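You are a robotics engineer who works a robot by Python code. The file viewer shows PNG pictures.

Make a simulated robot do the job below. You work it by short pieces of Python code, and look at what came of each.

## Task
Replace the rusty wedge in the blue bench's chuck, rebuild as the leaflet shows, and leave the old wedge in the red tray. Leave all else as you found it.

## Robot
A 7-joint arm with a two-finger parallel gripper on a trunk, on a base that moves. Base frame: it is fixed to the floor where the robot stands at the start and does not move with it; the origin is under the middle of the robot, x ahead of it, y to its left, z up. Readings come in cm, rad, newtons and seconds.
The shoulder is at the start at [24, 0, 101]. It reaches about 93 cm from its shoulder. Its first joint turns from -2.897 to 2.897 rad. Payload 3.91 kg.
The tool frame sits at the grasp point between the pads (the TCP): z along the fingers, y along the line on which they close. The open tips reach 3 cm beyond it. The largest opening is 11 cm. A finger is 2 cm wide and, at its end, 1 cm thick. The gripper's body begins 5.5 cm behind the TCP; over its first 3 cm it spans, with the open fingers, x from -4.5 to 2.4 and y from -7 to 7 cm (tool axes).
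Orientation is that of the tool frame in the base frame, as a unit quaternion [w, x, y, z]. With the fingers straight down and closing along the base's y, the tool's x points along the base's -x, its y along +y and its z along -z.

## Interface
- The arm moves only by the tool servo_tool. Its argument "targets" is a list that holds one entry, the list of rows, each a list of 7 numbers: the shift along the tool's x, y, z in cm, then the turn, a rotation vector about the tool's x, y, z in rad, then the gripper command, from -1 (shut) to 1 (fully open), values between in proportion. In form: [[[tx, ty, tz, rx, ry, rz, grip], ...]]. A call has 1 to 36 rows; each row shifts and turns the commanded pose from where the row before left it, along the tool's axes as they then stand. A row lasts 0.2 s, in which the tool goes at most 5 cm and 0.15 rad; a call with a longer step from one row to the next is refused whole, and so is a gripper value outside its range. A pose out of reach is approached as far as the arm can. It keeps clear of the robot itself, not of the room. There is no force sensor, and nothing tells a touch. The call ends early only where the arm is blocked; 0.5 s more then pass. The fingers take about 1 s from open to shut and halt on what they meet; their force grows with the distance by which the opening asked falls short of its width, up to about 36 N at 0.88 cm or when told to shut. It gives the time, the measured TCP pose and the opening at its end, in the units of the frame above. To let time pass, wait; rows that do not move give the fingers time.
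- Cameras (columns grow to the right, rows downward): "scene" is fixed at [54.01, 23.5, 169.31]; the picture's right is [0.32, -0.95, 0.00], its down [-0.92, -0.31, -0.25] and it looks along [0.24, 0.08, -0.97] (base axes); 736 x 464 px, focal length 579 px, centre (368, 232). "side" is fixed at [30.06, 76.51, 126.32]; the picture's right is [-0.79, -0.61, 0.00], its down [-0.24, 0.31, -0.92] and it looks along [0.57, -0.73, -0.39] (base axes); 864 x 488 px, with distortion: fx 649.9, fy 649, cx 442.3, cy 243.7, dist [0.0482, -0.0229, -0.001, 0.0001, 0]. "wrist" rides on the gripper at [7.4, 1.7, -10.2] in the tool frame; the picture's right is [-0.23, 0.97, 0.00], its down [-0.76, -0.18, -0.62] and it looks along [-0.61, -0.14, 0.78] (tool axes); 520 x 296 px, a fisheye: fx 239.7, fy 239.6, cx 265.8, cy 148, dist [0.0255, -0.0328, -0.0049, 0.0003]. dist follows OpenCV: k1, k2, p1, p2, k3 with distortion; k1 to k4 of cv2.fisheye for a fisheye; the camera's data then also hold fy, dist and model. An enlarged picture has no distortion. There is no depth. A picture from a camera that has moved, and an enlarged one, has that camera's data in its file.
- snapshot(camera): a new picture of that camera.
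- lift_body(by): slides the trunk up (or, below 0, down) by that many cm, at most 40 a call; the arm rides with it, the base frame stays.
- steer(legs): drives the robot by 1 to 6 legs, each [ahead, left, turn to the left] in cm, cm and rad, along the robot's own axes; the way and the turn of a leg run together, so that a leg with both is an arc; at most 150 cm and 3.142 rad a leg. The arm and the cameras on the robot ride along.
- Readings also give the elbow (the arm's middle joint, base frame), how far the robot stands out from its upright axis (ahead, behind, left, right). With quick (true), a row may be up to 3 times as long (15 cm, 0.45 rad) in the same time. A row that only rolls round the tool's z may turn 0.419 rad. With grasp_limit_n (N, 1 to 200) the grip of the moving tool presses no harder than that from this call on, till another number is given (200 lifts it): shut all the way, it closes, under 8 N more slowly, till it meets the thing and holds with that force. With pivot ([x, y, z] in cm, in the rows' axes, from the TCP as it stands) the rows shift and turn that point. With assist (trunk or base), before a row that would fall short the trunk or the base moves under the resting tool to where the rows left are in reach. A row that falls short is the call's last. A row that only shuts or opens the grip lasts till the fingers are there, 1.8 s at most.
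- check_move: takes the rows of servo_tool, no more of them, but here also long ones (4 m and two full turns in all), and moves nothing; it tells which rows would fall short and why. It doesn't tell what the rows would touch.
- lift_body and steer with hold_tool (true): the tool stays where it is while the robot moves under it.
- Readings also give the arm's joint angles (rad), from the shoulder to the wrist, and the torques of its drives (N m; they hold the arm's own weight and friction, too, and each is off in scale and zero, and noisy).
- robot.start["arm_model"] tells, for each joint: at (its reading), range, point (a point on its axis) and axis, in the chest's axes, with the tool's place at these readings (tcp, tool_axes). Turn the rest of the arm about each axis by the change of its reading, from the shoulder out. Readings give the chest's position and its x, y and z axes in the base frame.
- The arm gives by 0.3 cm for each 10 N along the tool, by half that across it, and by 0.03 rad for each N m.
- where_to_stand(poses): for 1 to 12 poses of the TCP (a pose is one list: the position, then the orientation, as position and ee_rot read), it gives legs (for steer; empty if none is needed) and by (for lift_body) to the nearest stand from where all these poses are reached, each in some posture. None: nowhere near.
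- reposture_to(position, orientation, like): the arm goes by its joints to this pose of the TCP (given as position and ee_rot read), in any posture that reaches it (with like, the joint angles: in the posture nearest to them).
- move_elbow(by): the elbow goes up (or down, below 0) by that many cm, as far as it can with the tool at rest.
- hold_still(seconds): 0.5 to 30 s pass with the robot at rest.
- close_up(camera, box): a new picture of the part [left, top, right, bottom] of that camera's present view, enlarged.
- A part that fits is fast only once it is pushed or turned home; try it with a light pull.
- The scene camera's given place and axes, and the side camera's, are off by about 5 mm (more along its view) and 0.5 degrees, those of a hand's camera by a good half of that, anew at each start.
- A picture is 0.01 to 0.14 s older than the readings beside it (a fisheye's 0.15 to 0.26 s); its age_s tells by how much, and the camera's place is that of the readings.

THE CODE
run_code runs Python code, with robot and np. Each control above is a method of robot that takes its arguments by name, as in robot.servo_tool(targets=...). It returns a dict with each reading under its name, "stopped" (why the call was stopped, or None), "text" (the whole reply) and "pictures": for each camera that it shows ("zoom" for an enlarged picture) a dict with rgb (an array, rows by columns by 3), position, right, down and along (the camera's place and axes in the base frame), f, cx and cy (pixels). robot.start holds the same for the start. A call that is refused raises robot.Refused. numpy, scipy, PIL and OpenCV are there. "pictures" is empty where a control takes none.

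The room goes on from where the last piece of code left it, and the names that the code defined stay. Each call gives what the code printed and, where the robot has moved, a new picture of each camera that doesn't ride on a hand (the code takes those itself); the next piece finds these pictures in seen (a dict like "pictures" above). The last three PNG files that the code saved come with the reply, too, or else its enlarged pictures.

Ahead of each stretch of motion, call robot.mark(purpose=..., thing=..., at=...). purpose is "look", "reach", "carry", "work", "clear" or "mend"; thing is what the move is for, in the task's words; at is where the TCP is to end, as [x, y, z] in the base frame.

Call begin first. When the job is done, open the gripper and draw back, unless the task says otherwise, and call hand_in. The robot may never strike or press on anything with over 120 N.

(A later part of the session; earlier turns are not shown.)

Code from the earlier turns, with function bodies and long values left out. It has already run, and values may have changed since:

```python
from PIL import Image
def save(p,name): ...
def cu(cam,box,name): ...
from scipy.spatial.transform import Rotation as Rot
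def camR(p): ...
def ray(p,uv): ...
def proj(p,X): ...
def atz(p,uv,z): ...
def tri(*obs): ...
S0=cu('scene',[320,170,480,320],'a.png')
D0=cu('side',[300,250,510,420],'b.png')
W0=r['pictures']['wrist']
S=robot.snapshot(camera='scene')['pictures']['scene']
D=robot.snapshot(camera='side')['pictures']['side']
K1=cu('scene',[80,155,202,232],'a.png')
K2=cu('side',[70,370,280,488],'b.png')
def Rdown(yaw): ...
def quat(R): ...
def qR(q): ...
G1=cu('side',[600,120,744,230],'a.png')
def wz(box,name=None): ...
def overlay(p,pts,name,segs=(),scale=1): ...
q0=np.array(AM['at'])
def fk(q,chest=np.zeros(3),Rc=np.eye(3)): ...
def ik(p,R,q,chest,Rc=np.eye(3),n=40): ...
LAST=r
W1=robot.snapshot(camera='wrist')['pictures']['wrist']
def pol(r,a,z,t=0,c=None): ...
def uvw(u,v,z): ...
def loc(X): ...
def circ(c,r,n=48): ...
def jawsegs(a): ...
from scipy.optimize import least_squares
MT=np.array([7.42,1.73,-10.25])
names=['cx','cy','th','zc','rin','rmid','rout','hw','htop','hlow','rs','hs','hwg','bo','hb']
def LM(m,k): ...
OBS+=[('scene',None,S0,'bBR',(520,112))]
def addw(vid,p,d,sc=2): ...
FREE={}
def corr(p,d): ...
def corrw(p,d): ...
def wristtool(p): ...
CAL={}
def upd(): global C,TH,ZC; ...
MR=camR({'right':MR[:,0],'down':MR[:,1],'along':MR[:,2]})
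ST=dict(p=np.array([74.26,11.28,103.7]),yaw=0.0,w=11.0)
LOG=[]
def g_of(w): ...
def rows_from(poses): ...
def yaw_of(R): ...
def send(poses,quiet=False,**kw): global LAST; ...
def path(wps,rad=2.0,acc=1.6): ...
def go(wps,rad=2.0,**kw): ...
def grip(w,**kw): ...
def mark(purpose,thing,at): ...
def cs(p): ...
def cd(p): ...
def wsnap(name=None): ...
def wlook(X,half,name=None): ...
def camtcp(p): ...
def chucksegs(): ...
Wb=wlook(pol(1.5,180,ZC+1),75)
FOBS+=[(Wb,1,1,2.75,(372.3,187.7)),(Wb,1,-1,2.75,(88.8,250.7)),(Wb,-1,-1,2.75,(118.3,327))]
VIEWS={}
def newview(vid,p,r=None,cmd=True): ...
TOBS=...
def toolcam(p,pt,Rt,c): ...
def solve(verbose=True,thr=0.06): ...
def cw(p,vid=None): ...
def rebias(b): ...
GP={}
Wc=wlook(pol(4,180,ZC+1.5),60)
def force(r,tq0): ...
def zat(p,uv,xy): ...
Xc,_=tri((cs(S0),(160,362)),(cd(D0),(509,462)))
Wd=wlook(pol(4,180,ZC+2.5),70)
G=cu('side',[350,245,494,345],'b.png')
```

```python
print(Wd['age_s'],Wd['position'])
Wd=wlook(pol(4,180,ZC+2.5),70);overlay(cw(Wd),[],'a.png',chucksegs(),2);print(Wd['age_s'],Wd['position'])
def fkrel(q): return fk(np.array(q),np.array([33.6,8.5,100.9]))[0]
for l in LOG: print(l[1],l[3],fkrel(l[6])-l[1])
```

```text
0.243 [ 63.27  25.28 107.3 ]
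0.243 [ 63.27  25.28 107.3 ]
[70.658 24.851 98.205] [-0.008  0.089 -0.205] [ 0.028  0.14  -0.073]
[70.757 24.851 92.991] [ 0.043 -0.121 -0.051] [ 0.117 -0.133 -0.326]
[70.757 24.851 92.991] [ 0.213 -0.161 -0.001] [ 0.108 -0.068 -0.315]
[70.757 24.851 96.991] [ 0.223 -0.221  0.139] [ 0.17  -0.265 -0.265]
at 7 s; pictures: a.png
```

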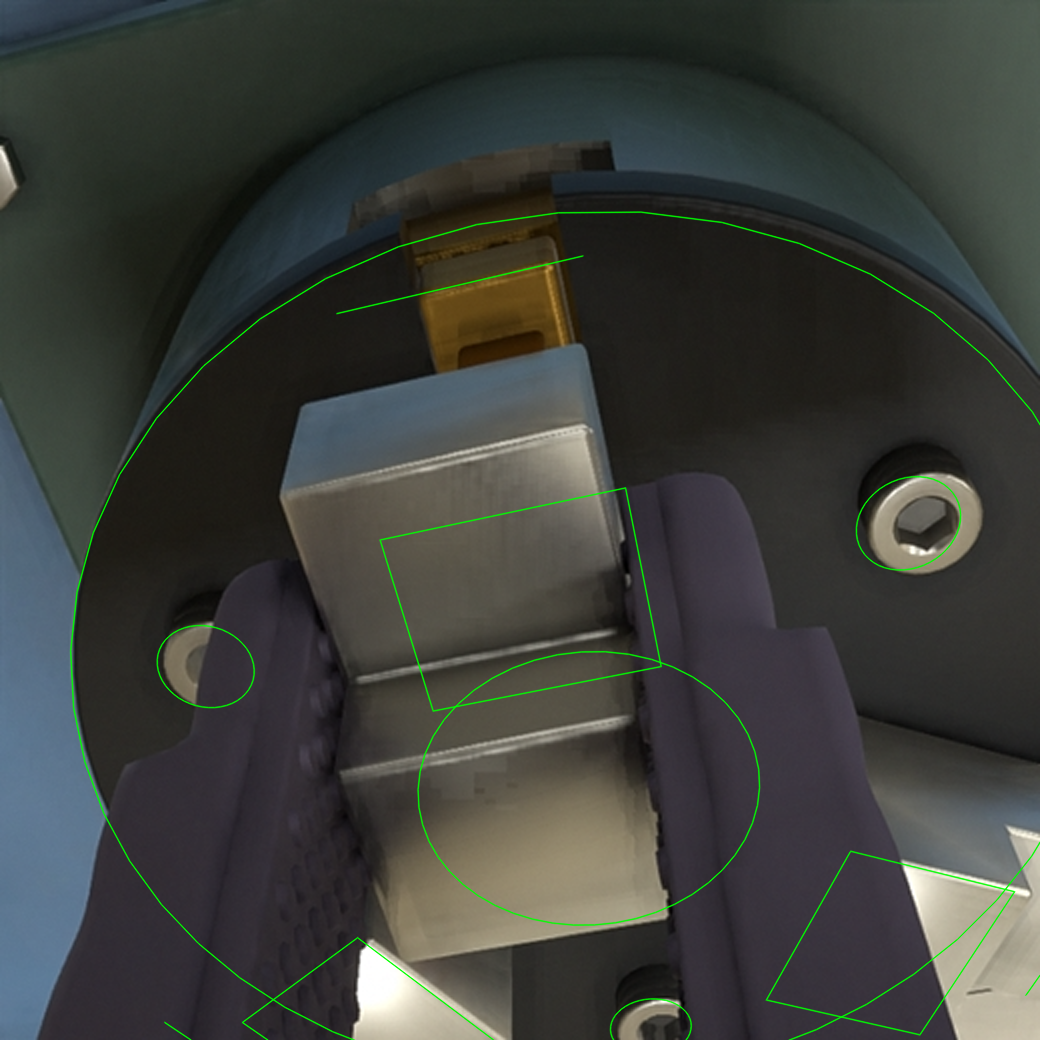

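```python
def rest(s=0.5,quiet=False):
    global LAST
    r=robot.hold_still(seconds=s);LAST=r
    R=qR(r['ee_rot']);e=np.array(r['position'])-ST['p'];er=Rot.from_matrix(R@Rdown(np.radians(ST['yaw'])).T).as_rotvec()
    LOG.append((r['time'],ST['p'].copy(),ST['yaw'],e,er,r['gripper_width'],r['joint angles'],r['joint torques']))
    if not quiet: print('rest t',r['time'],'err',e,er,'w',r['gripper_width'],'q',r['joint angles'],'tq',r['joint torques'])
rest()
Wd=wlook(pol(4,180,ZC+2.5),70);overlay(cw(Wd),[],'a.png',chucksegs(),2);print(Wd['age_s'],Wd['position'])
```

```text
rest t 7.9 err [ 0.213 -0.211  0.129] [-0.002 -0.     0.003] w 2.56 q [-1.733, 1.768, 1.136, 2.306, 1.126, 1.745, 2.33] tq [-0.68, 11.92, -7.87, -3.25, 0.02, -0.07, 0.02]
0.253 [ 63.26  25.29 107.29]
at 8 s; pictures: scene, side, a.png
```

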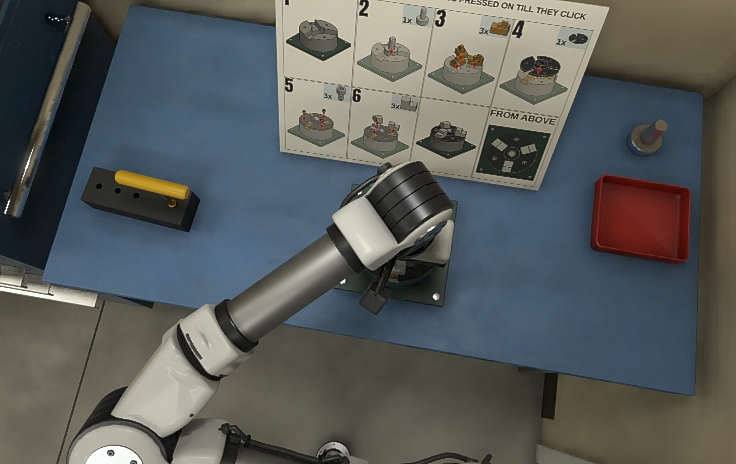

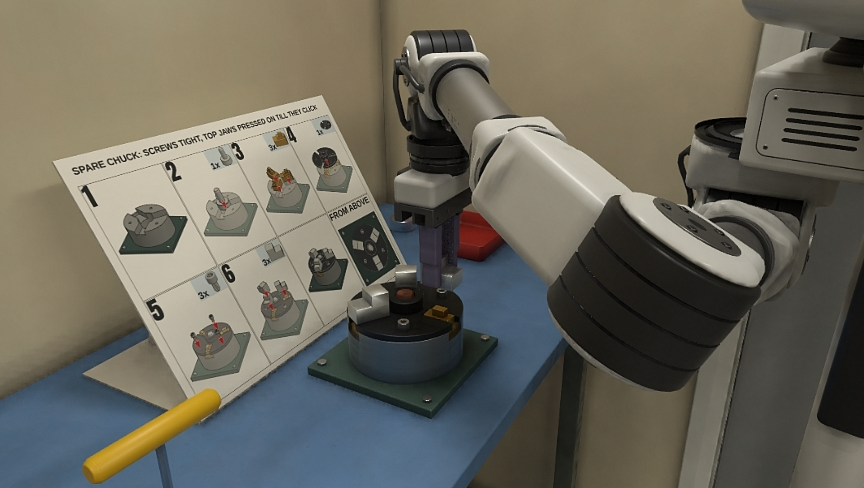

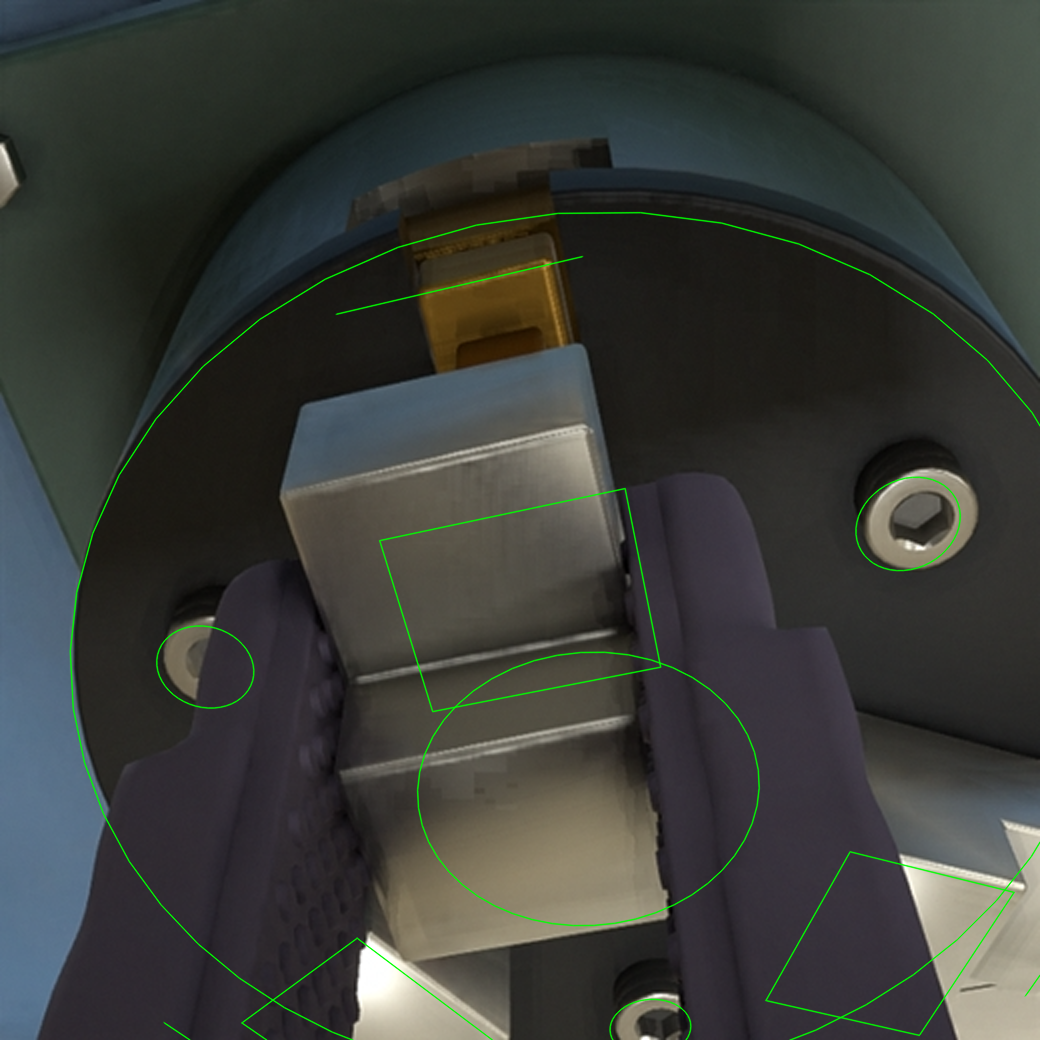

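```python
newview('v3',Wd)
addw('v3',Wd,{'sL':(920,518),'Bout+':(1024,887),'Cin-':(369,933)})
solve()
print(LAST['text'])
print(camtcp(Wd)[0]-ST['p'],camtcp(Wc)[0]-GP['A'][0])
T1=cu('side',[400,280,490,340],'a.png')
T2=cu('scene',[370,235,430,290],'b.png')
```

```text
{'cx': 75.416, 'cy': 25.61, 'th': 8.925, 'zc': 89.485, 'rin': 2.733, 'rmid': 4.866, 'rout': 6.754, 'hw': 1.26, 'htop': 3.045, 'hlow': 1.749, 'rs': 4.998, 'hs': 0.688, 'hwg': 1.695, 'bo': 7.209, 'hb': -6.033} sd [0.055 0.045 0.116 0.075]
{'scene': array([ 0.045, -0.044, -0.844,  0.005,  0.004, -0.001]), 'side': array([ 0.068, -0.005, -0.147, -0.001, -0.002, -0.005]), 'wrist': array([ 0.012, -0.135,  0.087, -0.003, -0.001,  0.002])} [0.965 0.047 2.999] [0.04  0.042 0.066 0.002 0.002 0.002] bias [ 0.068 -0.063  0.028]
{}
v2 true-cmd [ 0.016  0.045 -0.013] [-0.004 -0.002  0.003]
v3 true-cmd [ 0.13  -0.185  0.073] [-0.001 -0.     0.002]
('scene', None, 'Bout+', array([-0.004, -0.061]))
('wrist', 'v1', 'Bin-', array([-0.071, -0.005]))
('wrist', 'v1', 'sB', array([-0.064,  0.028]))
('wrist', 'v1', 'wedge', array([0.031, 0.143]))
time: 7.9
position: [70.97, 24.64, 97.12]
ee_rot: [0.0, -0.078, 0.997, -0.001]
gripper_width: 2.56
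joint angles: [-1.733, 1.768, 1.136, 2.306, 1.126, 1.745, 2.33]
joint torques: [-0.68, 11.92, -7.87, -3.25, 0.02, -0.07, 0.02]
elbow: [41.18, 43.15, 109.81]
trunk travel left (down, up): [-52.5, 15.7]
robot x, y, heading: [19.92, 8.71, -0.002]
stands out: [56.4, 34.0, 42.5, 34.0]
chest position: [33.54, 8.39, 101.29]
chest axes: [[1.0, 0.0017, 0.0], [-0.0017, 1.0, 0.0], [0.0, 0.0, 1.0]]
[ 0.104 -0.128  0.051] [ 0.211  0.014 -0.042]
at 8 s; pictures: a.png, b.png
```

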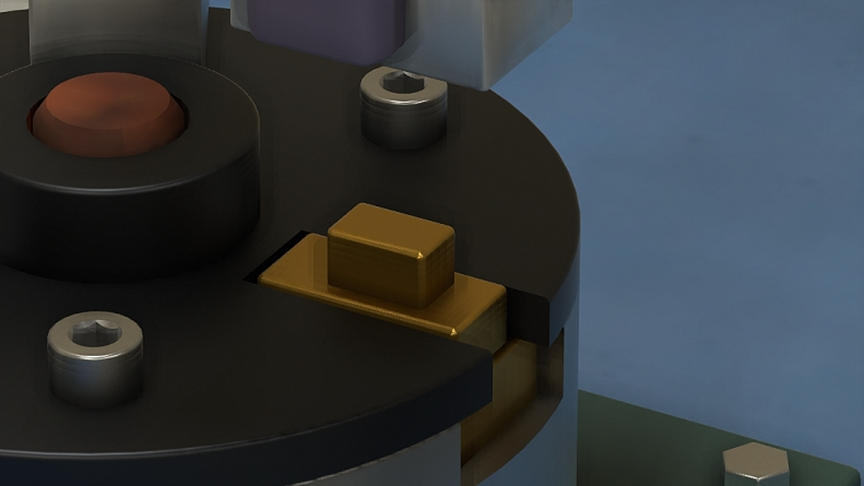

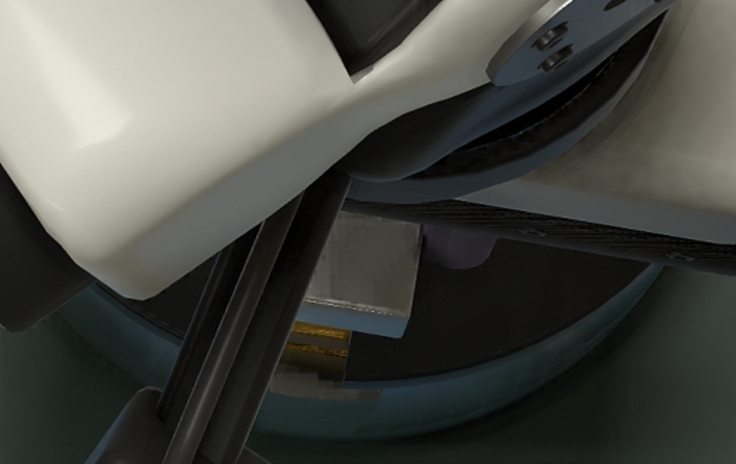

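```python
ZB=81.92
HB=[195,55,325,185]
INH={}; REC={}
def rec(k):
    REC[k]=dict(cmd=ST['p'].copy(),yaw=ST['yaw'],q=np.array(LAST['joint angles']),pos=np.array(LAST['position']),w=LAST['gripper_width'],fk=fkrel(LAST['joint angles']))
INH['A']=wz(HB)
REC['A_seat']=dict(cmd=GP['A'][0],yaw=8.8,q=np.array(LOG[2][6]),fk=fkrel(LOG[2][6]),pic=Wc)
PK={}
PK['A']=(uvw(-8.5,16,ZB+3.47),8.8)
mark('carry','front top jaw',PK['A'][0])
p=PK['A'][0]
go([(np.r_[p[:2],96.5],None,None,4.0),(p+[0,0,1.5],None,None,3.5),(p,None,None,0.7)],rad=4)
rec('A_park');REC['A_park']['pic']=wz(HB,'a.png')
G=cu('side',[230,330,374,430],'b.png')
```

```text
t 10.5 cmd [64.536 40.097 85.39 ] 8.8 err [ 0.084 -0.237  0.25 ] [-0.002 -0.     0.003] w 2.56 j7 2.838 tq [-0.53, 14.05, -8.56, 0.38, 0.01, -0.13, -0.02]
at 10 s; pictures: scene, side, a.png, b.png
```

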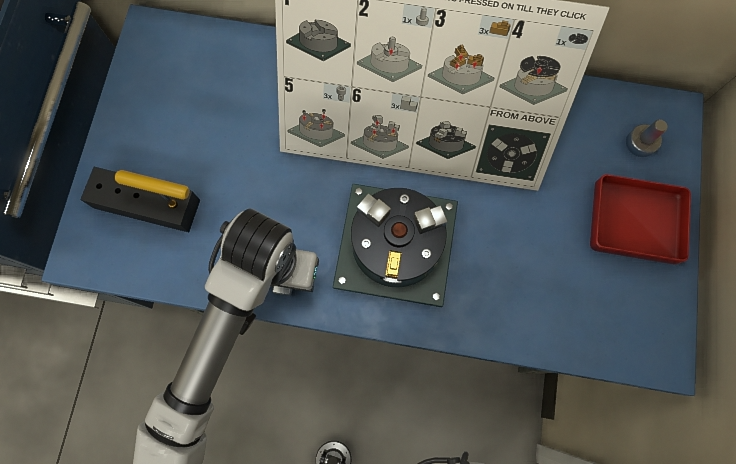

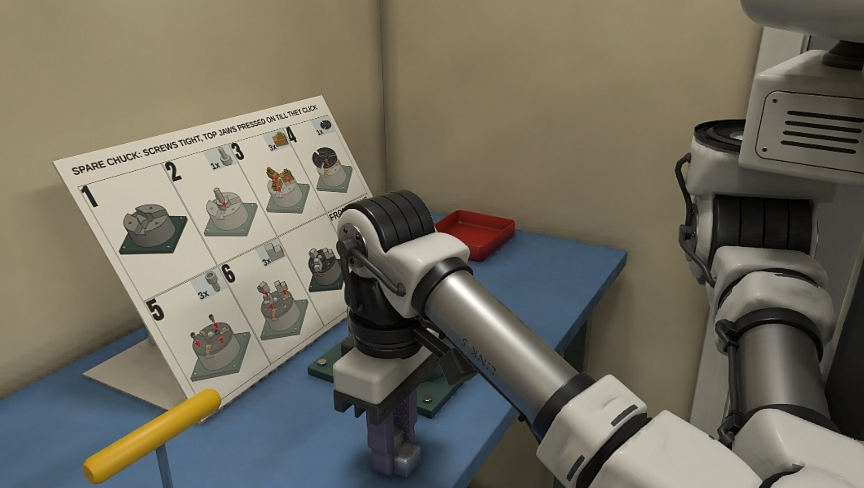

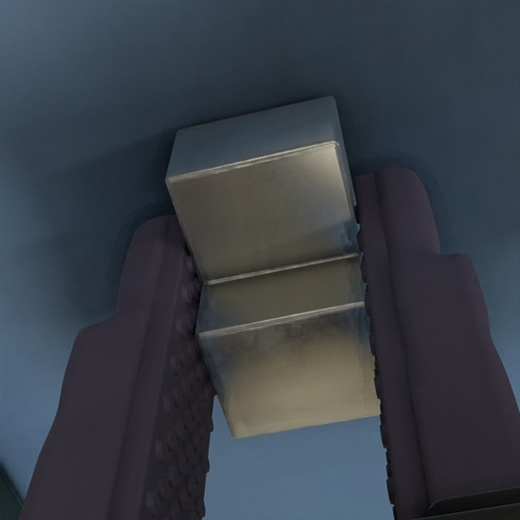

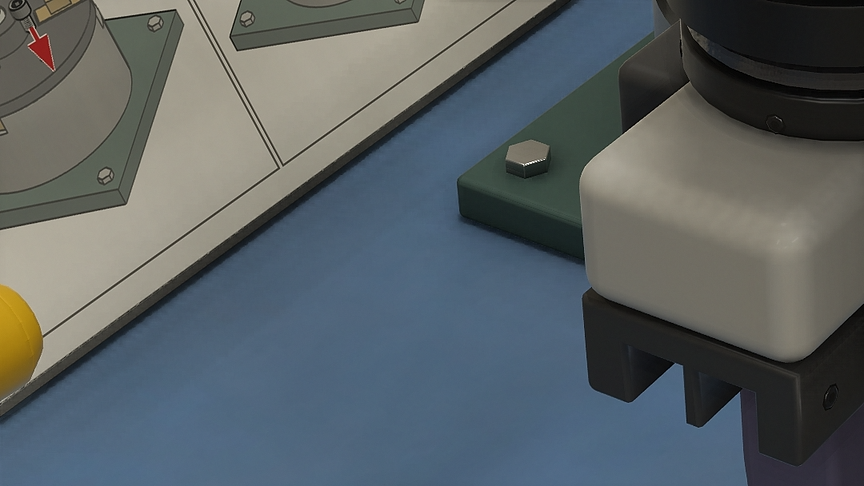

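```python
G=cu('side',[340,420,460,488],'a.png')
TA=cu('scene',[338,215,460,292],'b.png')
print(LAST['text'])
print(camtcp(REC['A_park']['pic'])[0]-ST['p'],fkrel(LAST['joint angles'])-ST['p'])
for a,b in [((386,223),(0,0))]: pass
Image.fromarray(np.hstack([INH['A']['rgb'],REC['A_park']['pic']['rgb']]).astype(np.uint8)).save('c.png')
```

```text
time: 10.5
position: [64.62, 39.86, 85.64]
ee_rot: [0.0, -0.078, 0.997, -0.001]
gripper_width: 2.56
joint angles: [-2.044, 1.339, 1.3, 2.229, 1.595, 1.925, 2.838]
joint torques: [-0.53, 14.05, -8.56, 0.38, 0.01, -0.13, -0.02]
elbow: [30.59, 41.42, 93.69]
joints allow a turn about the tool's z of: [0.175, -5.76]
trunk travel left (down, up): [-52.5, 15.7]
robot x, y, heading: [19.92, 8.71, -0.002]
stands out: [49.6, 34.0, 39.6, 34.0]
chest position: [33.63, 8.44, 101.03]
chest axes: [[1.0, 0.0017, 0.0], [-0.0017, 1.0, 0.0], [0.0, 0.0, 1.0]]
[ 0.014 -0.097  0.311] [-0.035 -0.195  0.054]
at 10 s; pictures: a.png, b.png, c.png
```

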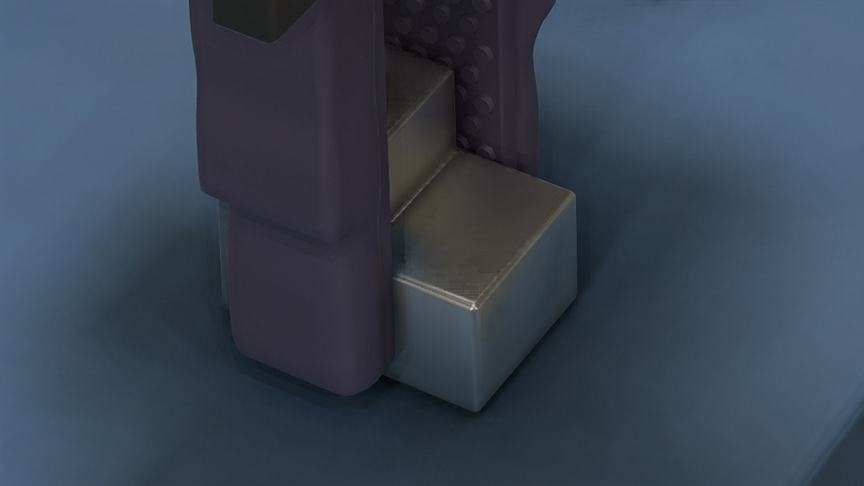

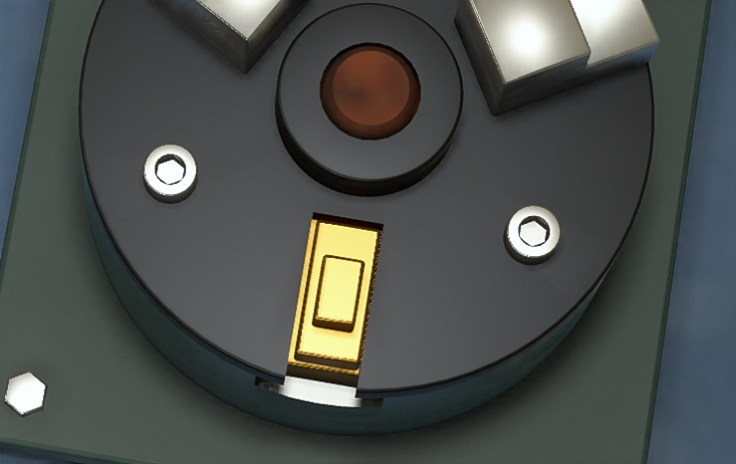

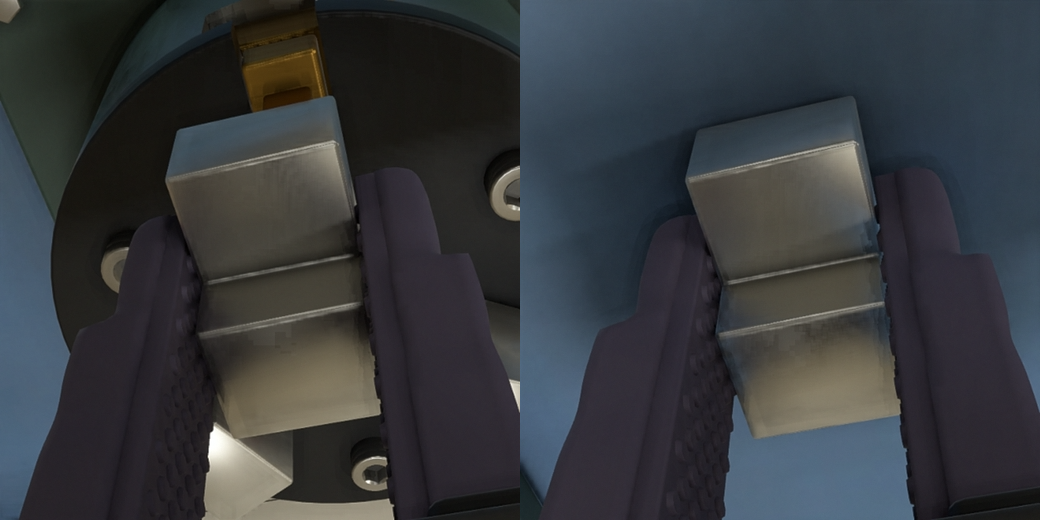

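```python
mark('clear','front top jaw',ST['p']+[0,0,8])
grip(4.4)
rec('A_open');REC['A_open']['pic']=wz(HB)
GP['B']=(pol(4.7,60,ZC+3.5),68.8)
mark('reach','back-left top jaw',GP['B'][0])
h=GP['B'][0]+[0,0,4]
go([(ST['p']+[0,0,4],None,None,3),(np.r_[ST['p'][:2],98],20,None,4),(h+[0,0,1],68.8,None,4.5),(h,None,None,2)],rad=4)
rest()
We=wlook(pol(2.5,60,ZC+1),75);overlay(cw(We),[],'a.png',chucksegs(),2)
print(LAST['elbow'])
```

```text
t 11.2 cmd [64.536 40.097 85.39 ] 8.8 err [ 0.094 -0.247  0.22 ] [-0.002 -0.     0.003] w 4.37 j7 2.838 tq [-0.7, 13.85, -8.51, 0.42, 0.0, -0.07, 0.02]
t 14.3 cmd [77.106 29.995 96.985] 68.8 err [ 0.014 -0.155  0.135] [0.002 0.001 0.003] w 4.37 j7 1.499 tq [-1.29, 12.41, -9.07, -3.14, -0.01, -0.09, 0.06]
rest t 14.8 err [ 0.014 -0.155  0.115] [-0.002 -0.001  0.   ] w 4.37 q [-1.679, 1.915, 1.307, 2.063, 1.143, 1.627, 1.499] tq [-0.73, 12.8, -8.93, -3.36, 0.0, -0.06, 0.06]
[43.44, 42.11, 114.12]
at 15 s; pictures: scene, side, a.png
```

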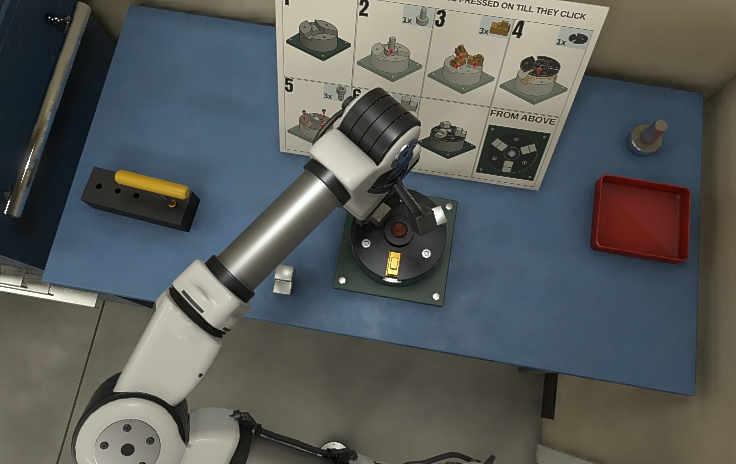

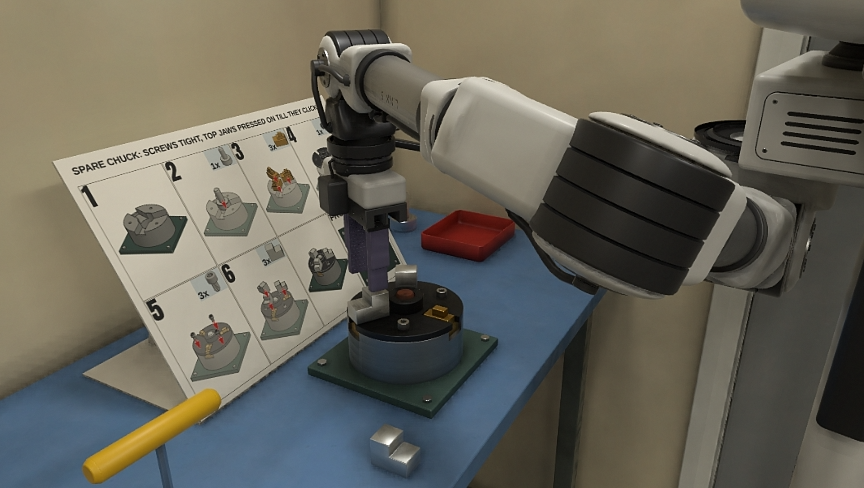

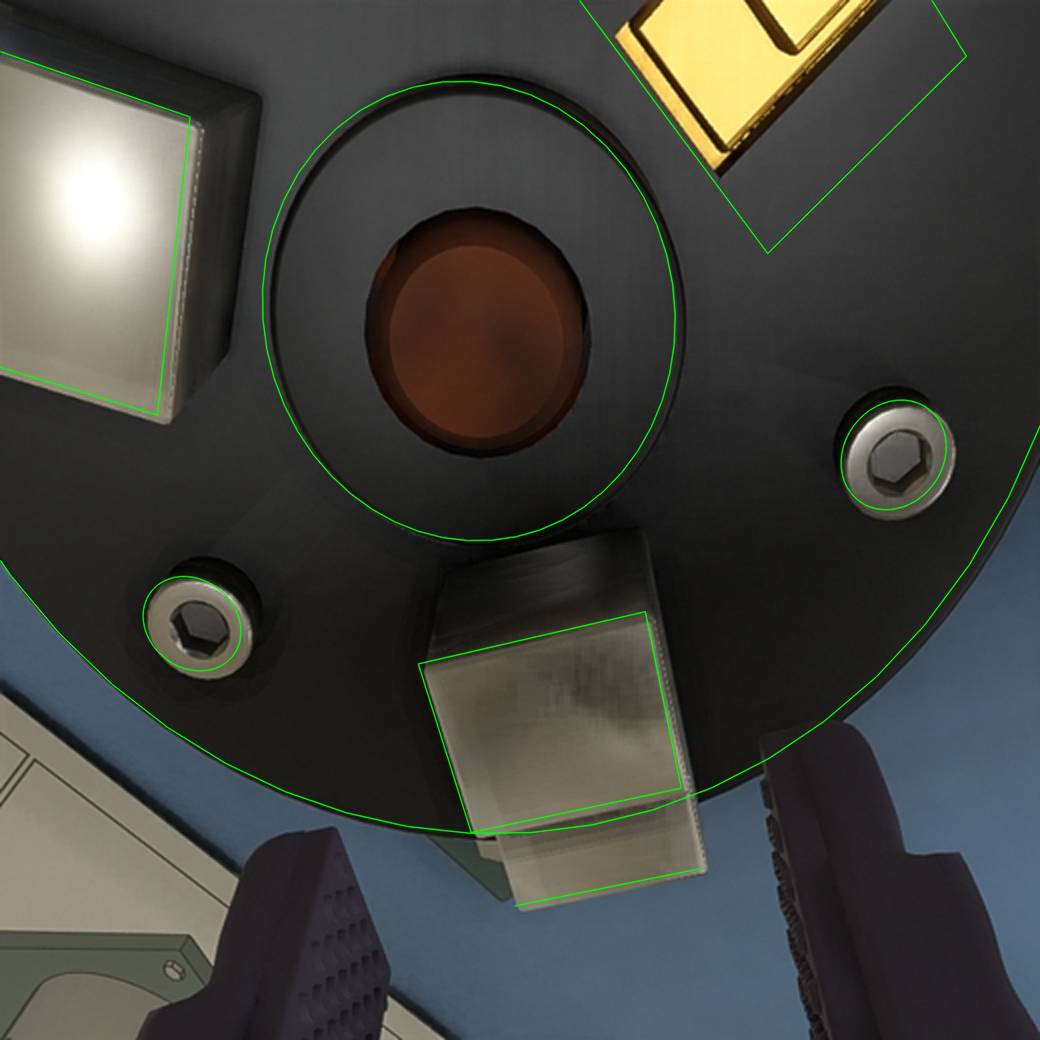

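```python
newview('v4',We)
addw('v4',We,{'Bin+':(653,618),'Bin-':(424,670),'Bout+':(690,793),'Bout-':(477,838),'Blow+':(706,874),'Blow-':(520,910),'Cin-':(203,124),'Cin+':(170,424),'sL':(899,461),'sB':(200,628),'wedge':(477,341)})
OBS[:]=[o for o in OBS if not(o[1]=='v1' and o[3]=='wedge')]
solve()
for k,V in VIEWS.items():
    if V['cmd'] is not None: print(k,'true-fk',CAL['v'][k][0]-fkrel(V['q']),'true-read',CAL['v'][k][0]-V['pr'],'true-cam',CAL['v'][k][0]-V['pc'])
```

```text
{'cx': 75.385, 'cy': 25.636, 'th': 8.948, 'zc': 89.514, 'rin': 2.732, 'rmid': 4.867, 'rout': 6.755, 'hw': 1.262, 'htop': 3.044, 'hlow': 1.749, 'rs': 4.995, 'hs': 0.681, 'hwg': 1.703, 'bo': 7.211, 'hb': -6.032} sd [0.044 0.037 0.108 0.071]
{'scene': array([ 0.024, -0.032, -0.887,  0.005,  0.004, -0.002]), 'side': array([ 0.113, -0.003, -0.186, -0.   , -0.003, -0.005]), 'wrist': array([-0.   , -0.123,  0.057, -0.002, -0.   ,  0.001])} [0.967 0.057 3.   ] [0.038 0.039 0.059 0.002 0.002 0.001] bias [ 0.056 -0.083  0.035]
{}
v2 true-cmd [-0.001  0.065 -0.   ] [-0.004 -0.002  0.003]
v3 true-cmd [ 0.119 -0.169  0.075] [-0.001 -0.     0.002]
v4 true-cmd [ 0.058 -0.132  0.035] [-0.    -0.001  0.   ]
('wrist', 'v1', 'Bin-', array([-0.071,  0.002]))
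('wrist', 'v1', 'sB', array([-0.066,  0.03 ]))
v2 true-fk [-0.006  0.091 -0.022] true-read [0.03  0.142 0.109] true-cam [-0.093  0.013 -0.03 ]
v3 true-fk [-0.052  0.104  0.363] true-read [-0.093  0.042 -0.054] true-cam [ 0.016 -0.041  0.024]
v4 true-fk [0.013 0.084 0.097] true-read [ 0.044  0.024 -0.08 ] true-cam [ 0.028 -0.122  0.048]
at 15 s; pictures: none, as the robot has not moved
```

```python
b=np.array([0.07,-0.13,0.05]);rebias(b)
for k in REC: REC[k]['cmd']=REC[k]['cmd']+b
FKO=np.array([-0.015,0.093,0.1])
def est():
    return fkrel(LAST['joint angles'])+FKO
GP['B']=(pol(4.7,60,ZC+3.5),68.9)
go([(GP['B'][0],GP['B'][1],4.2,2.0)]);print(est()-ST['p'])
grip(0);print(est()-ST['p'])
rec('B_seat');REC['B_seat']['pic']=wz(HB,'a.png')
mark('work','back-left top jaw',ST['p']+[0,0,3])
go([(ST['p']+[0,0,1.5],None,None,0.5),(ST['p']+[0,0,3.0],None,None,1.5)]);print(est()-ST['p'])
INH['B']=wz(HB,'b.png')
```

```text
t 16.1 cmd [77.073 30.022 93.014] 68.9 err [ 0.027  0.078 -0.044] [-0.003  0.001 -0.002] w 4.25 j7 1.485 tq [-0.91, 13.0, -9.06, -3.1, -0.01, 0.01, 0.06]
[-0.009  0.082  0.032]
t 16.7 cmd [77.073 30.022 93.014] 68.9 err [ 0.037  0.078 -0.024] [ 0.     0.    -0.002] w 2.59 j7 1.485 tq [-0.6, 13.58, -8.75, -2.89, -0.02, 0.04, 0.02]
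[-0.003  0.033  0.032]
t 17.9 cmd [77.073 30.022 96.014] 68.9 err [ 0.107 -0.012  0.006] [-0.003  0.001 -0.002] w 2.59 j7 1.501 tq [-0.4, 13.49, -8.82, -3.56, 0.01, -0.01, 0.03]
[0.007 0.089 0.023]
at 18 s; pictures: scene, side, a.png, b.png
```

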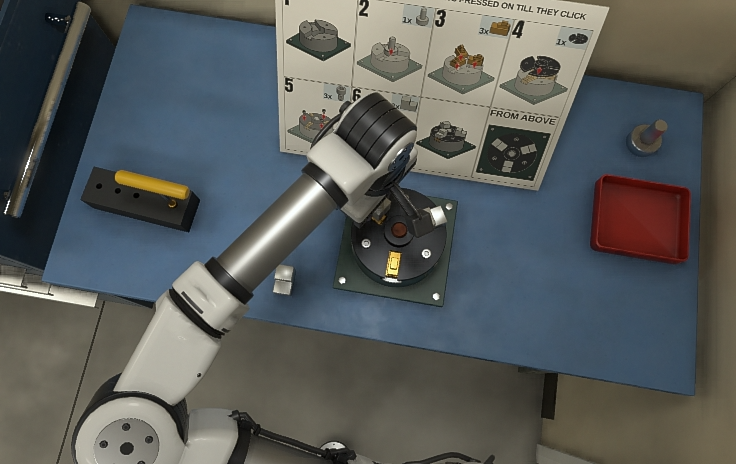

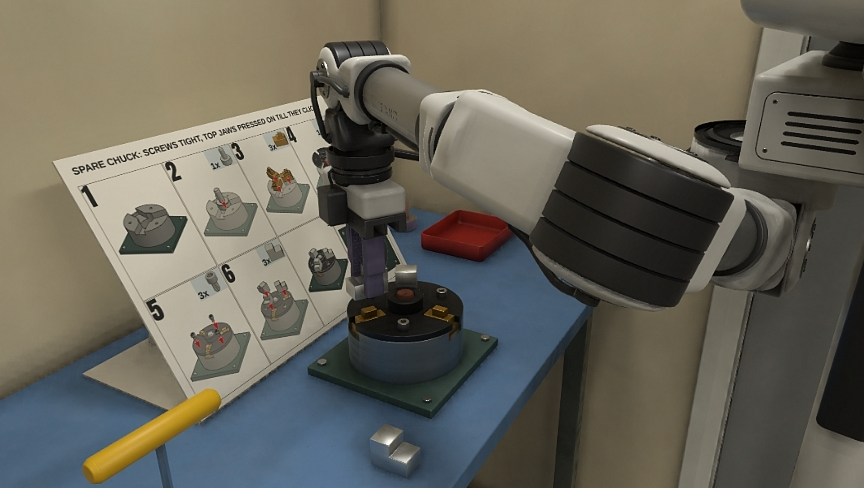

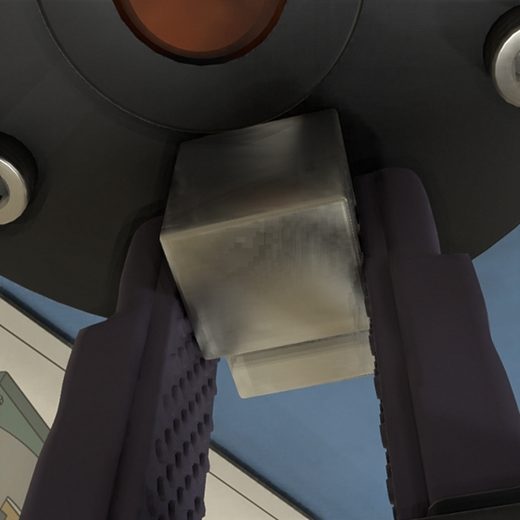

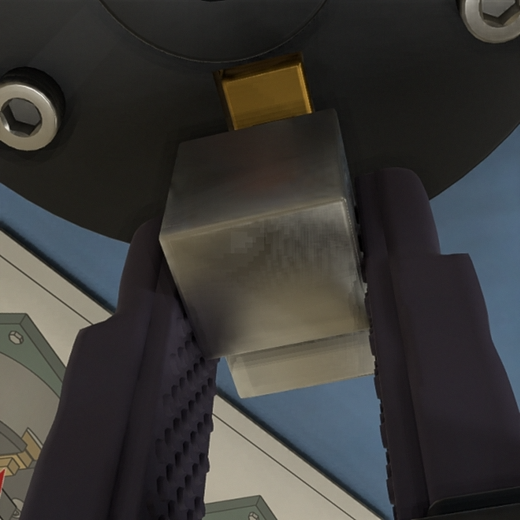

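```python
ZB=82.0
PK['B']=(uvw(2,16.5,ZB+3.5),68.9);p=PK['B'][0]
mark('carry','back-left top jaw',p)
go([(np.r_[p[:2],95.5],None,None,4.0),(p+[0,0,1.5],None,None,3.5),(p,None,None,0.7)],rad=3.5);print(est()-ST['p'],LAST['elbow'])
rec('B_park');REC['B_park']['pic']=wz(HB,'b.png')
mark('clear','back-left top jaw',ST['p']+[0,0,8])
grip(4.4)
rec('B_open');REC['B_open']['pic']=wz(HB,'c.png')
GP['C']=(pol(4.7,-60,ZC+3.5),128.9)
mark('reach','back-right top jaw',GP['C'][0])
h=GP['C'][0]+[0,0,4]
go([(ST['p']+[0,0,4],None,None,3),(np.r_[ST['p'][:2],98],80,None,4),(h+[0,0,1],128.9,None,4.5),(h,None,None,2)],rad=4)
rest()
Wf=wlook(pol(3,-60,ZC+1),75);overlay(cw(Wf),[],'a.png',chucksegs(),2)
print(LAST['elbow'],est()-ST['p'])
```

```text
t 20.5 cmd [74.794 42.246 85.5  ] 68.9 err [ 0.066 -0.026 -0.07 ] [ 0.     0.    -0.002] w 2.59 j7 1.796 tq [-0.75, 15.58, -10.34, -1.11, -0.07, -0.07, 0.03]
[ 0.063  0.021 -0.003] [38.52, 44.13, 106.14]
t 21.2 cmd [74.794 42.246 85.5  ] 68.9 err [ 0.066 -0.026 -0.07 ] [ 0.     0.    -0.002] w 4.36 j7 1.796 tq [-0.65, 15.47, -9.81, -1.27, -0.02, -0.06, 0.03]
t 24.3 cmd [78.339 21.981 97.014] 128.9 err [-0.099 -0.021 -0.054] [ 0.001 -0.003  0.   ] w 4.36 j7 0.23 tq [-1.3, 11.64, -8.45, -3.47, 0.03, -0.19, 0.04]
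rest t 24.8 err [-0.109 -0.011 -0.054] [ 0.001 -0.003 -0.001] w 4.36 q [-1.545, 1.941, 1.29, 2.15, 1.112, 1.588, 0.232] tq [-0.68, 11.94, -8.5, -3.78, 0.01, -0.1, 0.07]
[47.93, 41.29, 115.16] [-0.164  0.124 -0.352]
at 25 s; pictures: scene, side, b.png, c.png, a.png
```

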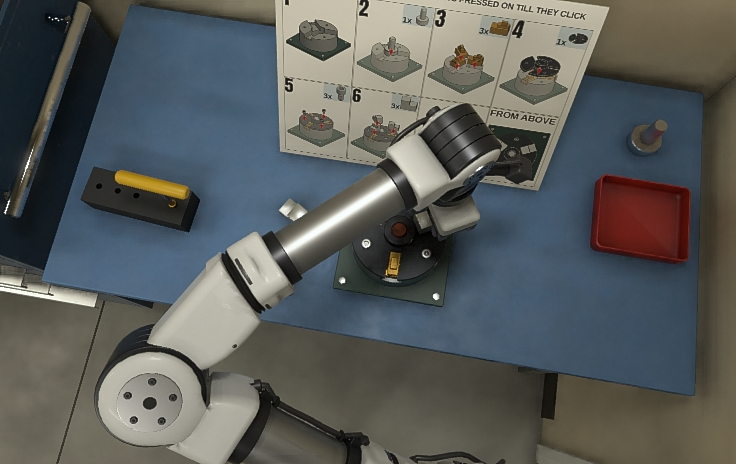

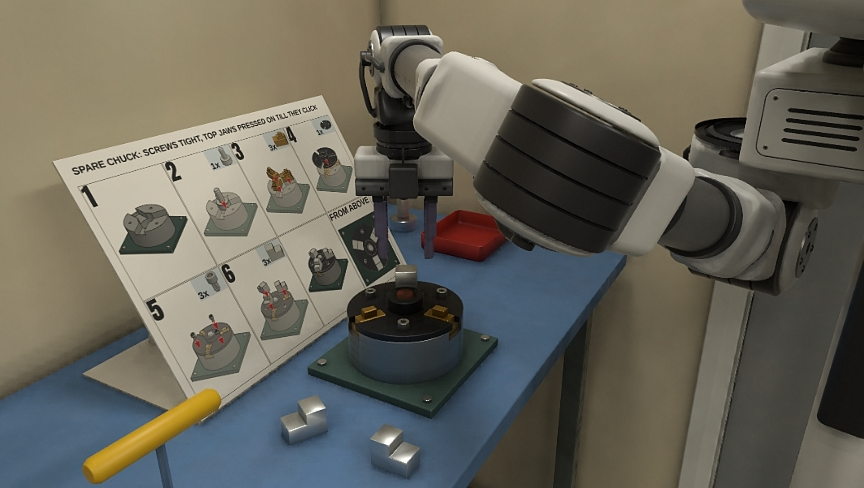

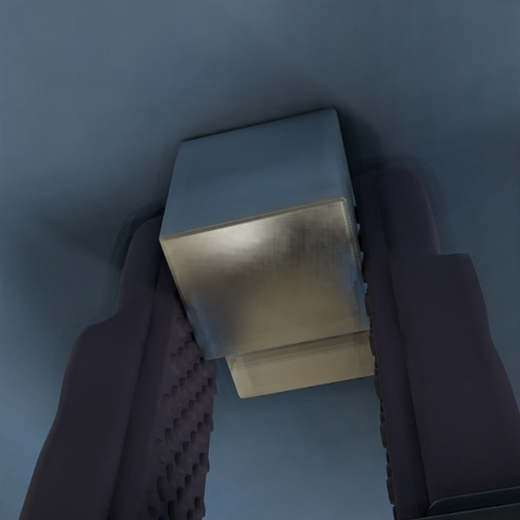

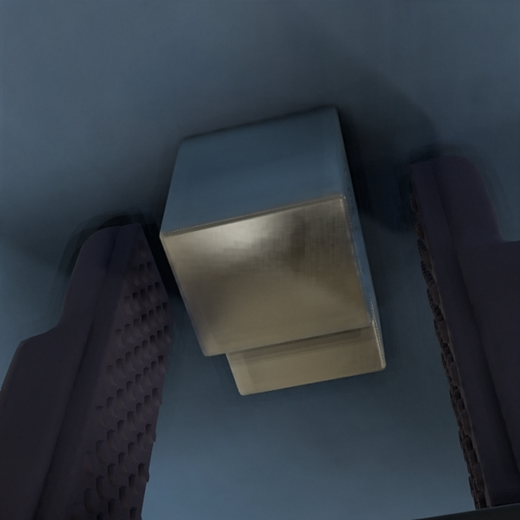

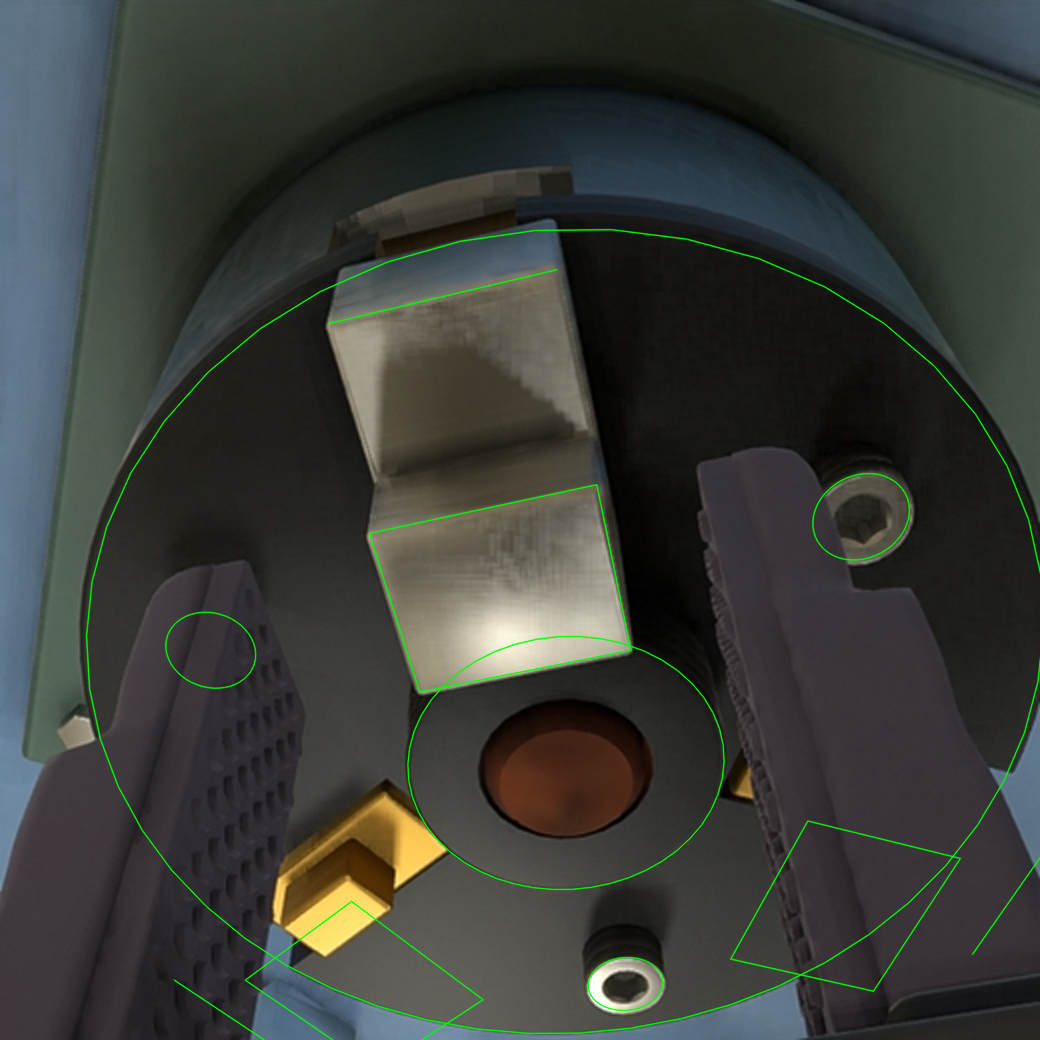

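```python
newview('v5',Wf)
addw('v5',Wf,{'Cin-':(632,652),'Cin+':(418,695),'Cout-':(598,486),'Cout+':(368,535),'Clow-':(557,270),'Clow+':(328,323),'sR':(863,518),'sL':(625,985),'wedge':(568,782)})
FOBS+=[(Wf,1,1,2.2,(348.3,232.3)),(Wf,1,-1,2.2,(123.3,280.3)),(Wf,-1,-1,2.2,(152,357))]
G5=cu('side',[345,230,465,340],'c.png')
solve()
for k,V in VIEWS.items():
    if V['cmd'] is not None: print(k,'true-fk',CAL['v'][k][0]-fkrel(V['q']),'true-read',CAL['v'][k][0]-V['pr'],'true-cam',CAL['v'][k][0]-V['pc'])
GP['C']=(pol(4.7,-60,ZC+3.5),128.9)
go([(GP['C'][0],GP['C'][1],4.2,2.0)]);print(est()-ST['p'])
grip(0);print(est()-ST['p'])
rec('C_seat');REC['C_seat']['pic']=wz(HB,'a.png')
mark('work','back-right top jaw',ST['p']+[0,0,3])
go([(ST['p']+[0,0,1.5],None,None,0.5),(ST['p']+[0,0,3.5],None,None,1.5)]);print(est()-ST['p'])
INH['C']=wz(HB,'b.png')
```

```text
{'cx': 75.367, 'cy': 25.634, 'th': 8.951, 'zc': 89.525, 'rin': 2.73, 'rmid': 4.865, 'rout': 6.754, 'hw': 1.263, 'htop': 3.044, 'hlow': 1.747, 'rs': 4.995, 'hs': 0.68, 'hwg': 1.696, 'bo': 7.209, 'hb': -6.031} sd [0.035 0.034 0.103 0.062]
{'scene': array([ 0.024, -0.025, -0.882,  0.004,  0.004, -0.002]), 'side': array([ 0.136, -0.003, -0.175, -0.   , -0.003, -0.005]), 'wrist': array([ 0.004, -0.128,  0.054, -0.003, -0.001,  0.001])} [0.965 0.06  3.   ] [0.036 0.037 0.053 0.002 0.002 0.001] bias [-0.046  0.049 -0.025]
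{}
v2 true-cmd [-0.083  0.192 -0.046] [-0.004 -0.002  0.003]
v3 true-cmd [ 0.038 -0.04   0.025] [-0.001 -0.     0.002]
v4 true-cmd [-0.026 -0.001 -0.013] [-0.    -0.001  0.   ]
v5 true-cmd [-0.115  0.071 -0.067] [ 0.001 -0.002 -0.002]
('wrist', 'v1', 'Bin-', array([-0.073,  0.003]))
('wrist', 'v1', 'sB', array([-0.067,  0.03 ]))
('side', 'v2', 'tip', array([-0.061,  0.011]))
v2 true-fk [-0.019  0.088 -0.018] true-read [0.017 0.139 0.113] true-cam [-0.106  0.01  -0.026]
v3 true-fk [-0.063  0.102  0.363] true-read [-0.104  0.04  -0.054] true-cam [ 0.005 -0.042  0.024]
v4 true-fk [-0.001  0.084  0.099] true-read [ 0.03   0.024 -0.078] true-cam [ 0.014 -0.122  0.05 ]
v5 true-fk [0.034 0.04  0.385] true-read [-0.006  0.081 -0.013] true-cam [ 0.157 -0.104  0.003]
t 26.1 cmd [78.322 21.979 93.025] 128.9 err [-0.152  0.071 -0.105] [ 0.     0.    -0.001] w 4.28 j7 0.209 tq [-0.92, 12.27, -8.75, -3.02, 0.04, -0.09, 0.05]
[-0.046  0.07  -0.324]
t 26.9 cmd [78.322 21.979 93.025] 128.9 err [-0.162  0.061 -0.105] [ 0.     0.    -0.001] w 2.6 j7 0.209 tq [-0.78, 12.58, -8.63, -3.15, 0.11, -0.17, 0.0]
[-0.046  0.07  -0.324]
t 28.4 cmd [78.322 21.979 96.525] 128.9 err [-0.092  0.181 -0.045] [ 0.     0.    -0.001] w 2.6 j7 0.232 tq [-1.05, 11.9, -8.47, -3.68, 0.1, -0.21, -0.01]
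[-0.025  0.144 -0.286]
at 28 s; pictures: scene, side, c.png, a.png, b.png
```

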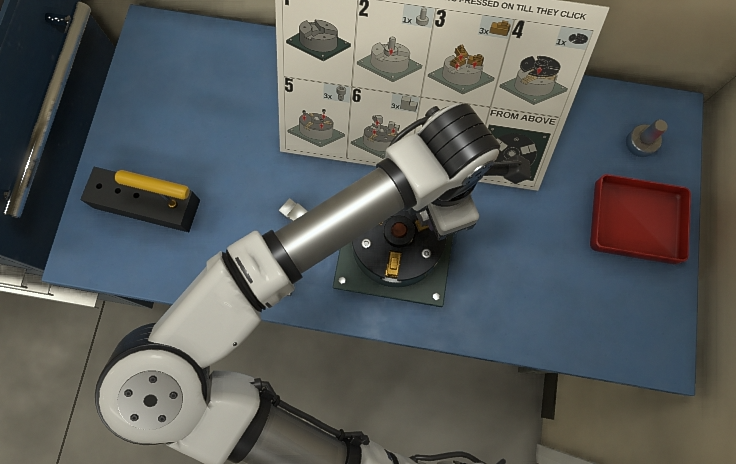

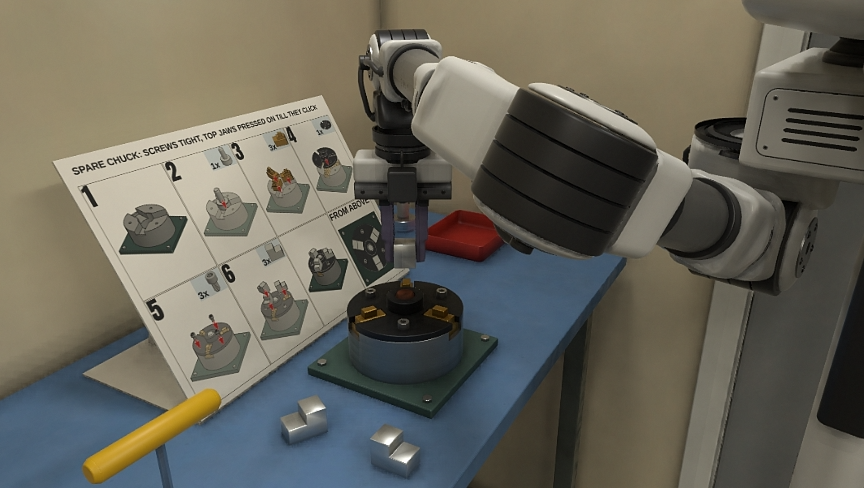

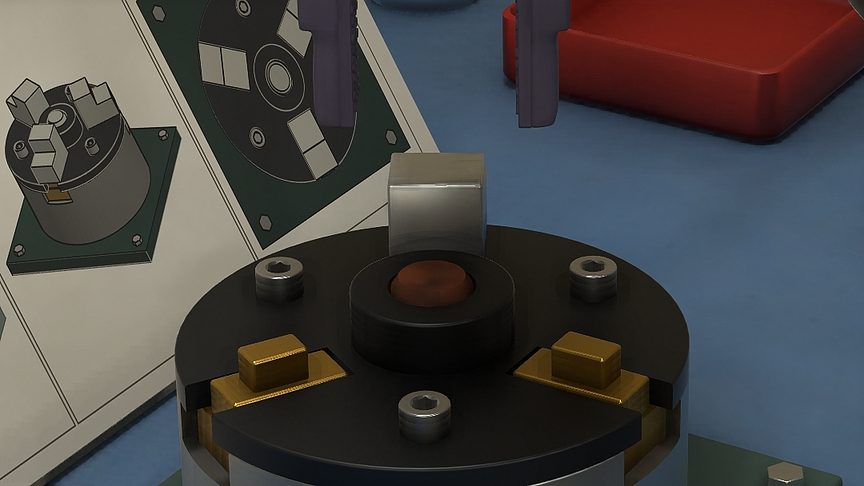

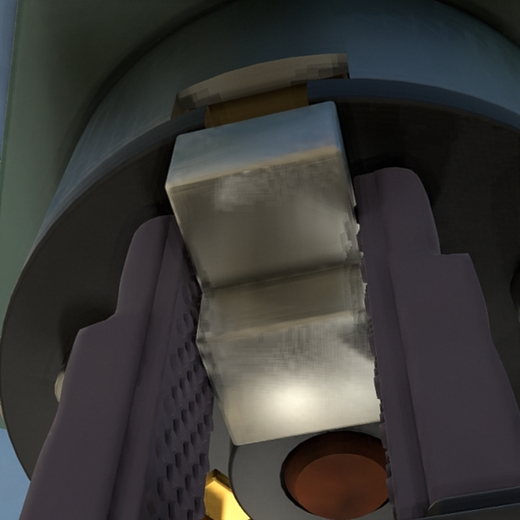

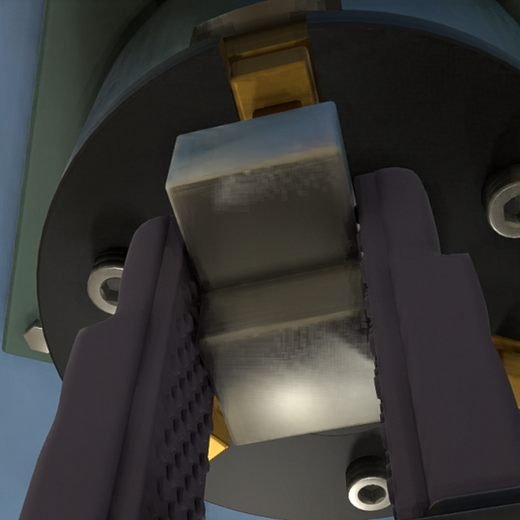

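```python
ZB=81.92
PK['C']=(uvw(-9.5,24,ZB+3.45),128.9);p=PK['C'][0]
mark('carry','back-right top jaw',p)
go([(np.r_[p[:2],96.5],None,None,4.5),(p+[0,0,1.5],None,None,3.5),(p,None,None,0.7)],rad=4);print(est()-ST['p'],LAST['elbow'])
rec('C_park');REC['C_park']['pic']=wz(HB)
mark('clear','back-right top jaw',ST['p']+[0,0,8])
grip(4.4)
rec('C_open');REC['C_open']['pic']=wz(HB)
Image.fromarray(np.hstack([INH['C']['rgb'],REC['C_park']['pic']['rgb'],REC['C_open']['pic']['rgb']]).astype(np.uint8)).save('c.png')
SA=cu('scene',[338,184,460,261],'a.png');SB=cu('scene',[338,215,460,292],'b.png')
e1=tri((cs(K1),(223,128)),(cd(K2),(82,422)));e2=tri((cs(K1),(647,230)),(cd(K2),(593,114)))
print(e1,e2,np.linalg.norm(e1[0]-e2[0]),(e1[0]+e2[0])/2, np.degrees(np.arctan2(*(e1[0]-e2[0])[[1,0]])))
```

```text
t 31.2 cmd [62.249 47.864 85.37 ] 128.9 err [ 0.121 -0.144  8.12 ] [0. 0. 0.] w 2.6 j7 0.96 tq [-0.17, 15.99, -9.48, -0.13, -0.09, -0.02, -0.02]
[ 0.102 -0.163  7.771] [30.08, 42.03, 98.56]
t 32.0 cmd [62.249 47.864 85.37 ] 128.9 err [ 0.141 -0.144  8.13 ] [ 0.     0.    -0.001] w 4.36 j7 0.96 tq [-0.66, 15.75, -9.04, -0.26, 0.0, -0.11, 0.02]
(array([68.923, 64.269, 95.604]), [0.042, 0.042]) (array([69.774, 54.279, 95.475]), [0.064, 0.064]) 10.026713062140832 [69.349 59.274 95.539] 94.86930581268716
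at 32 s; pictures: scene, side, c.png, a.png, b.png
```

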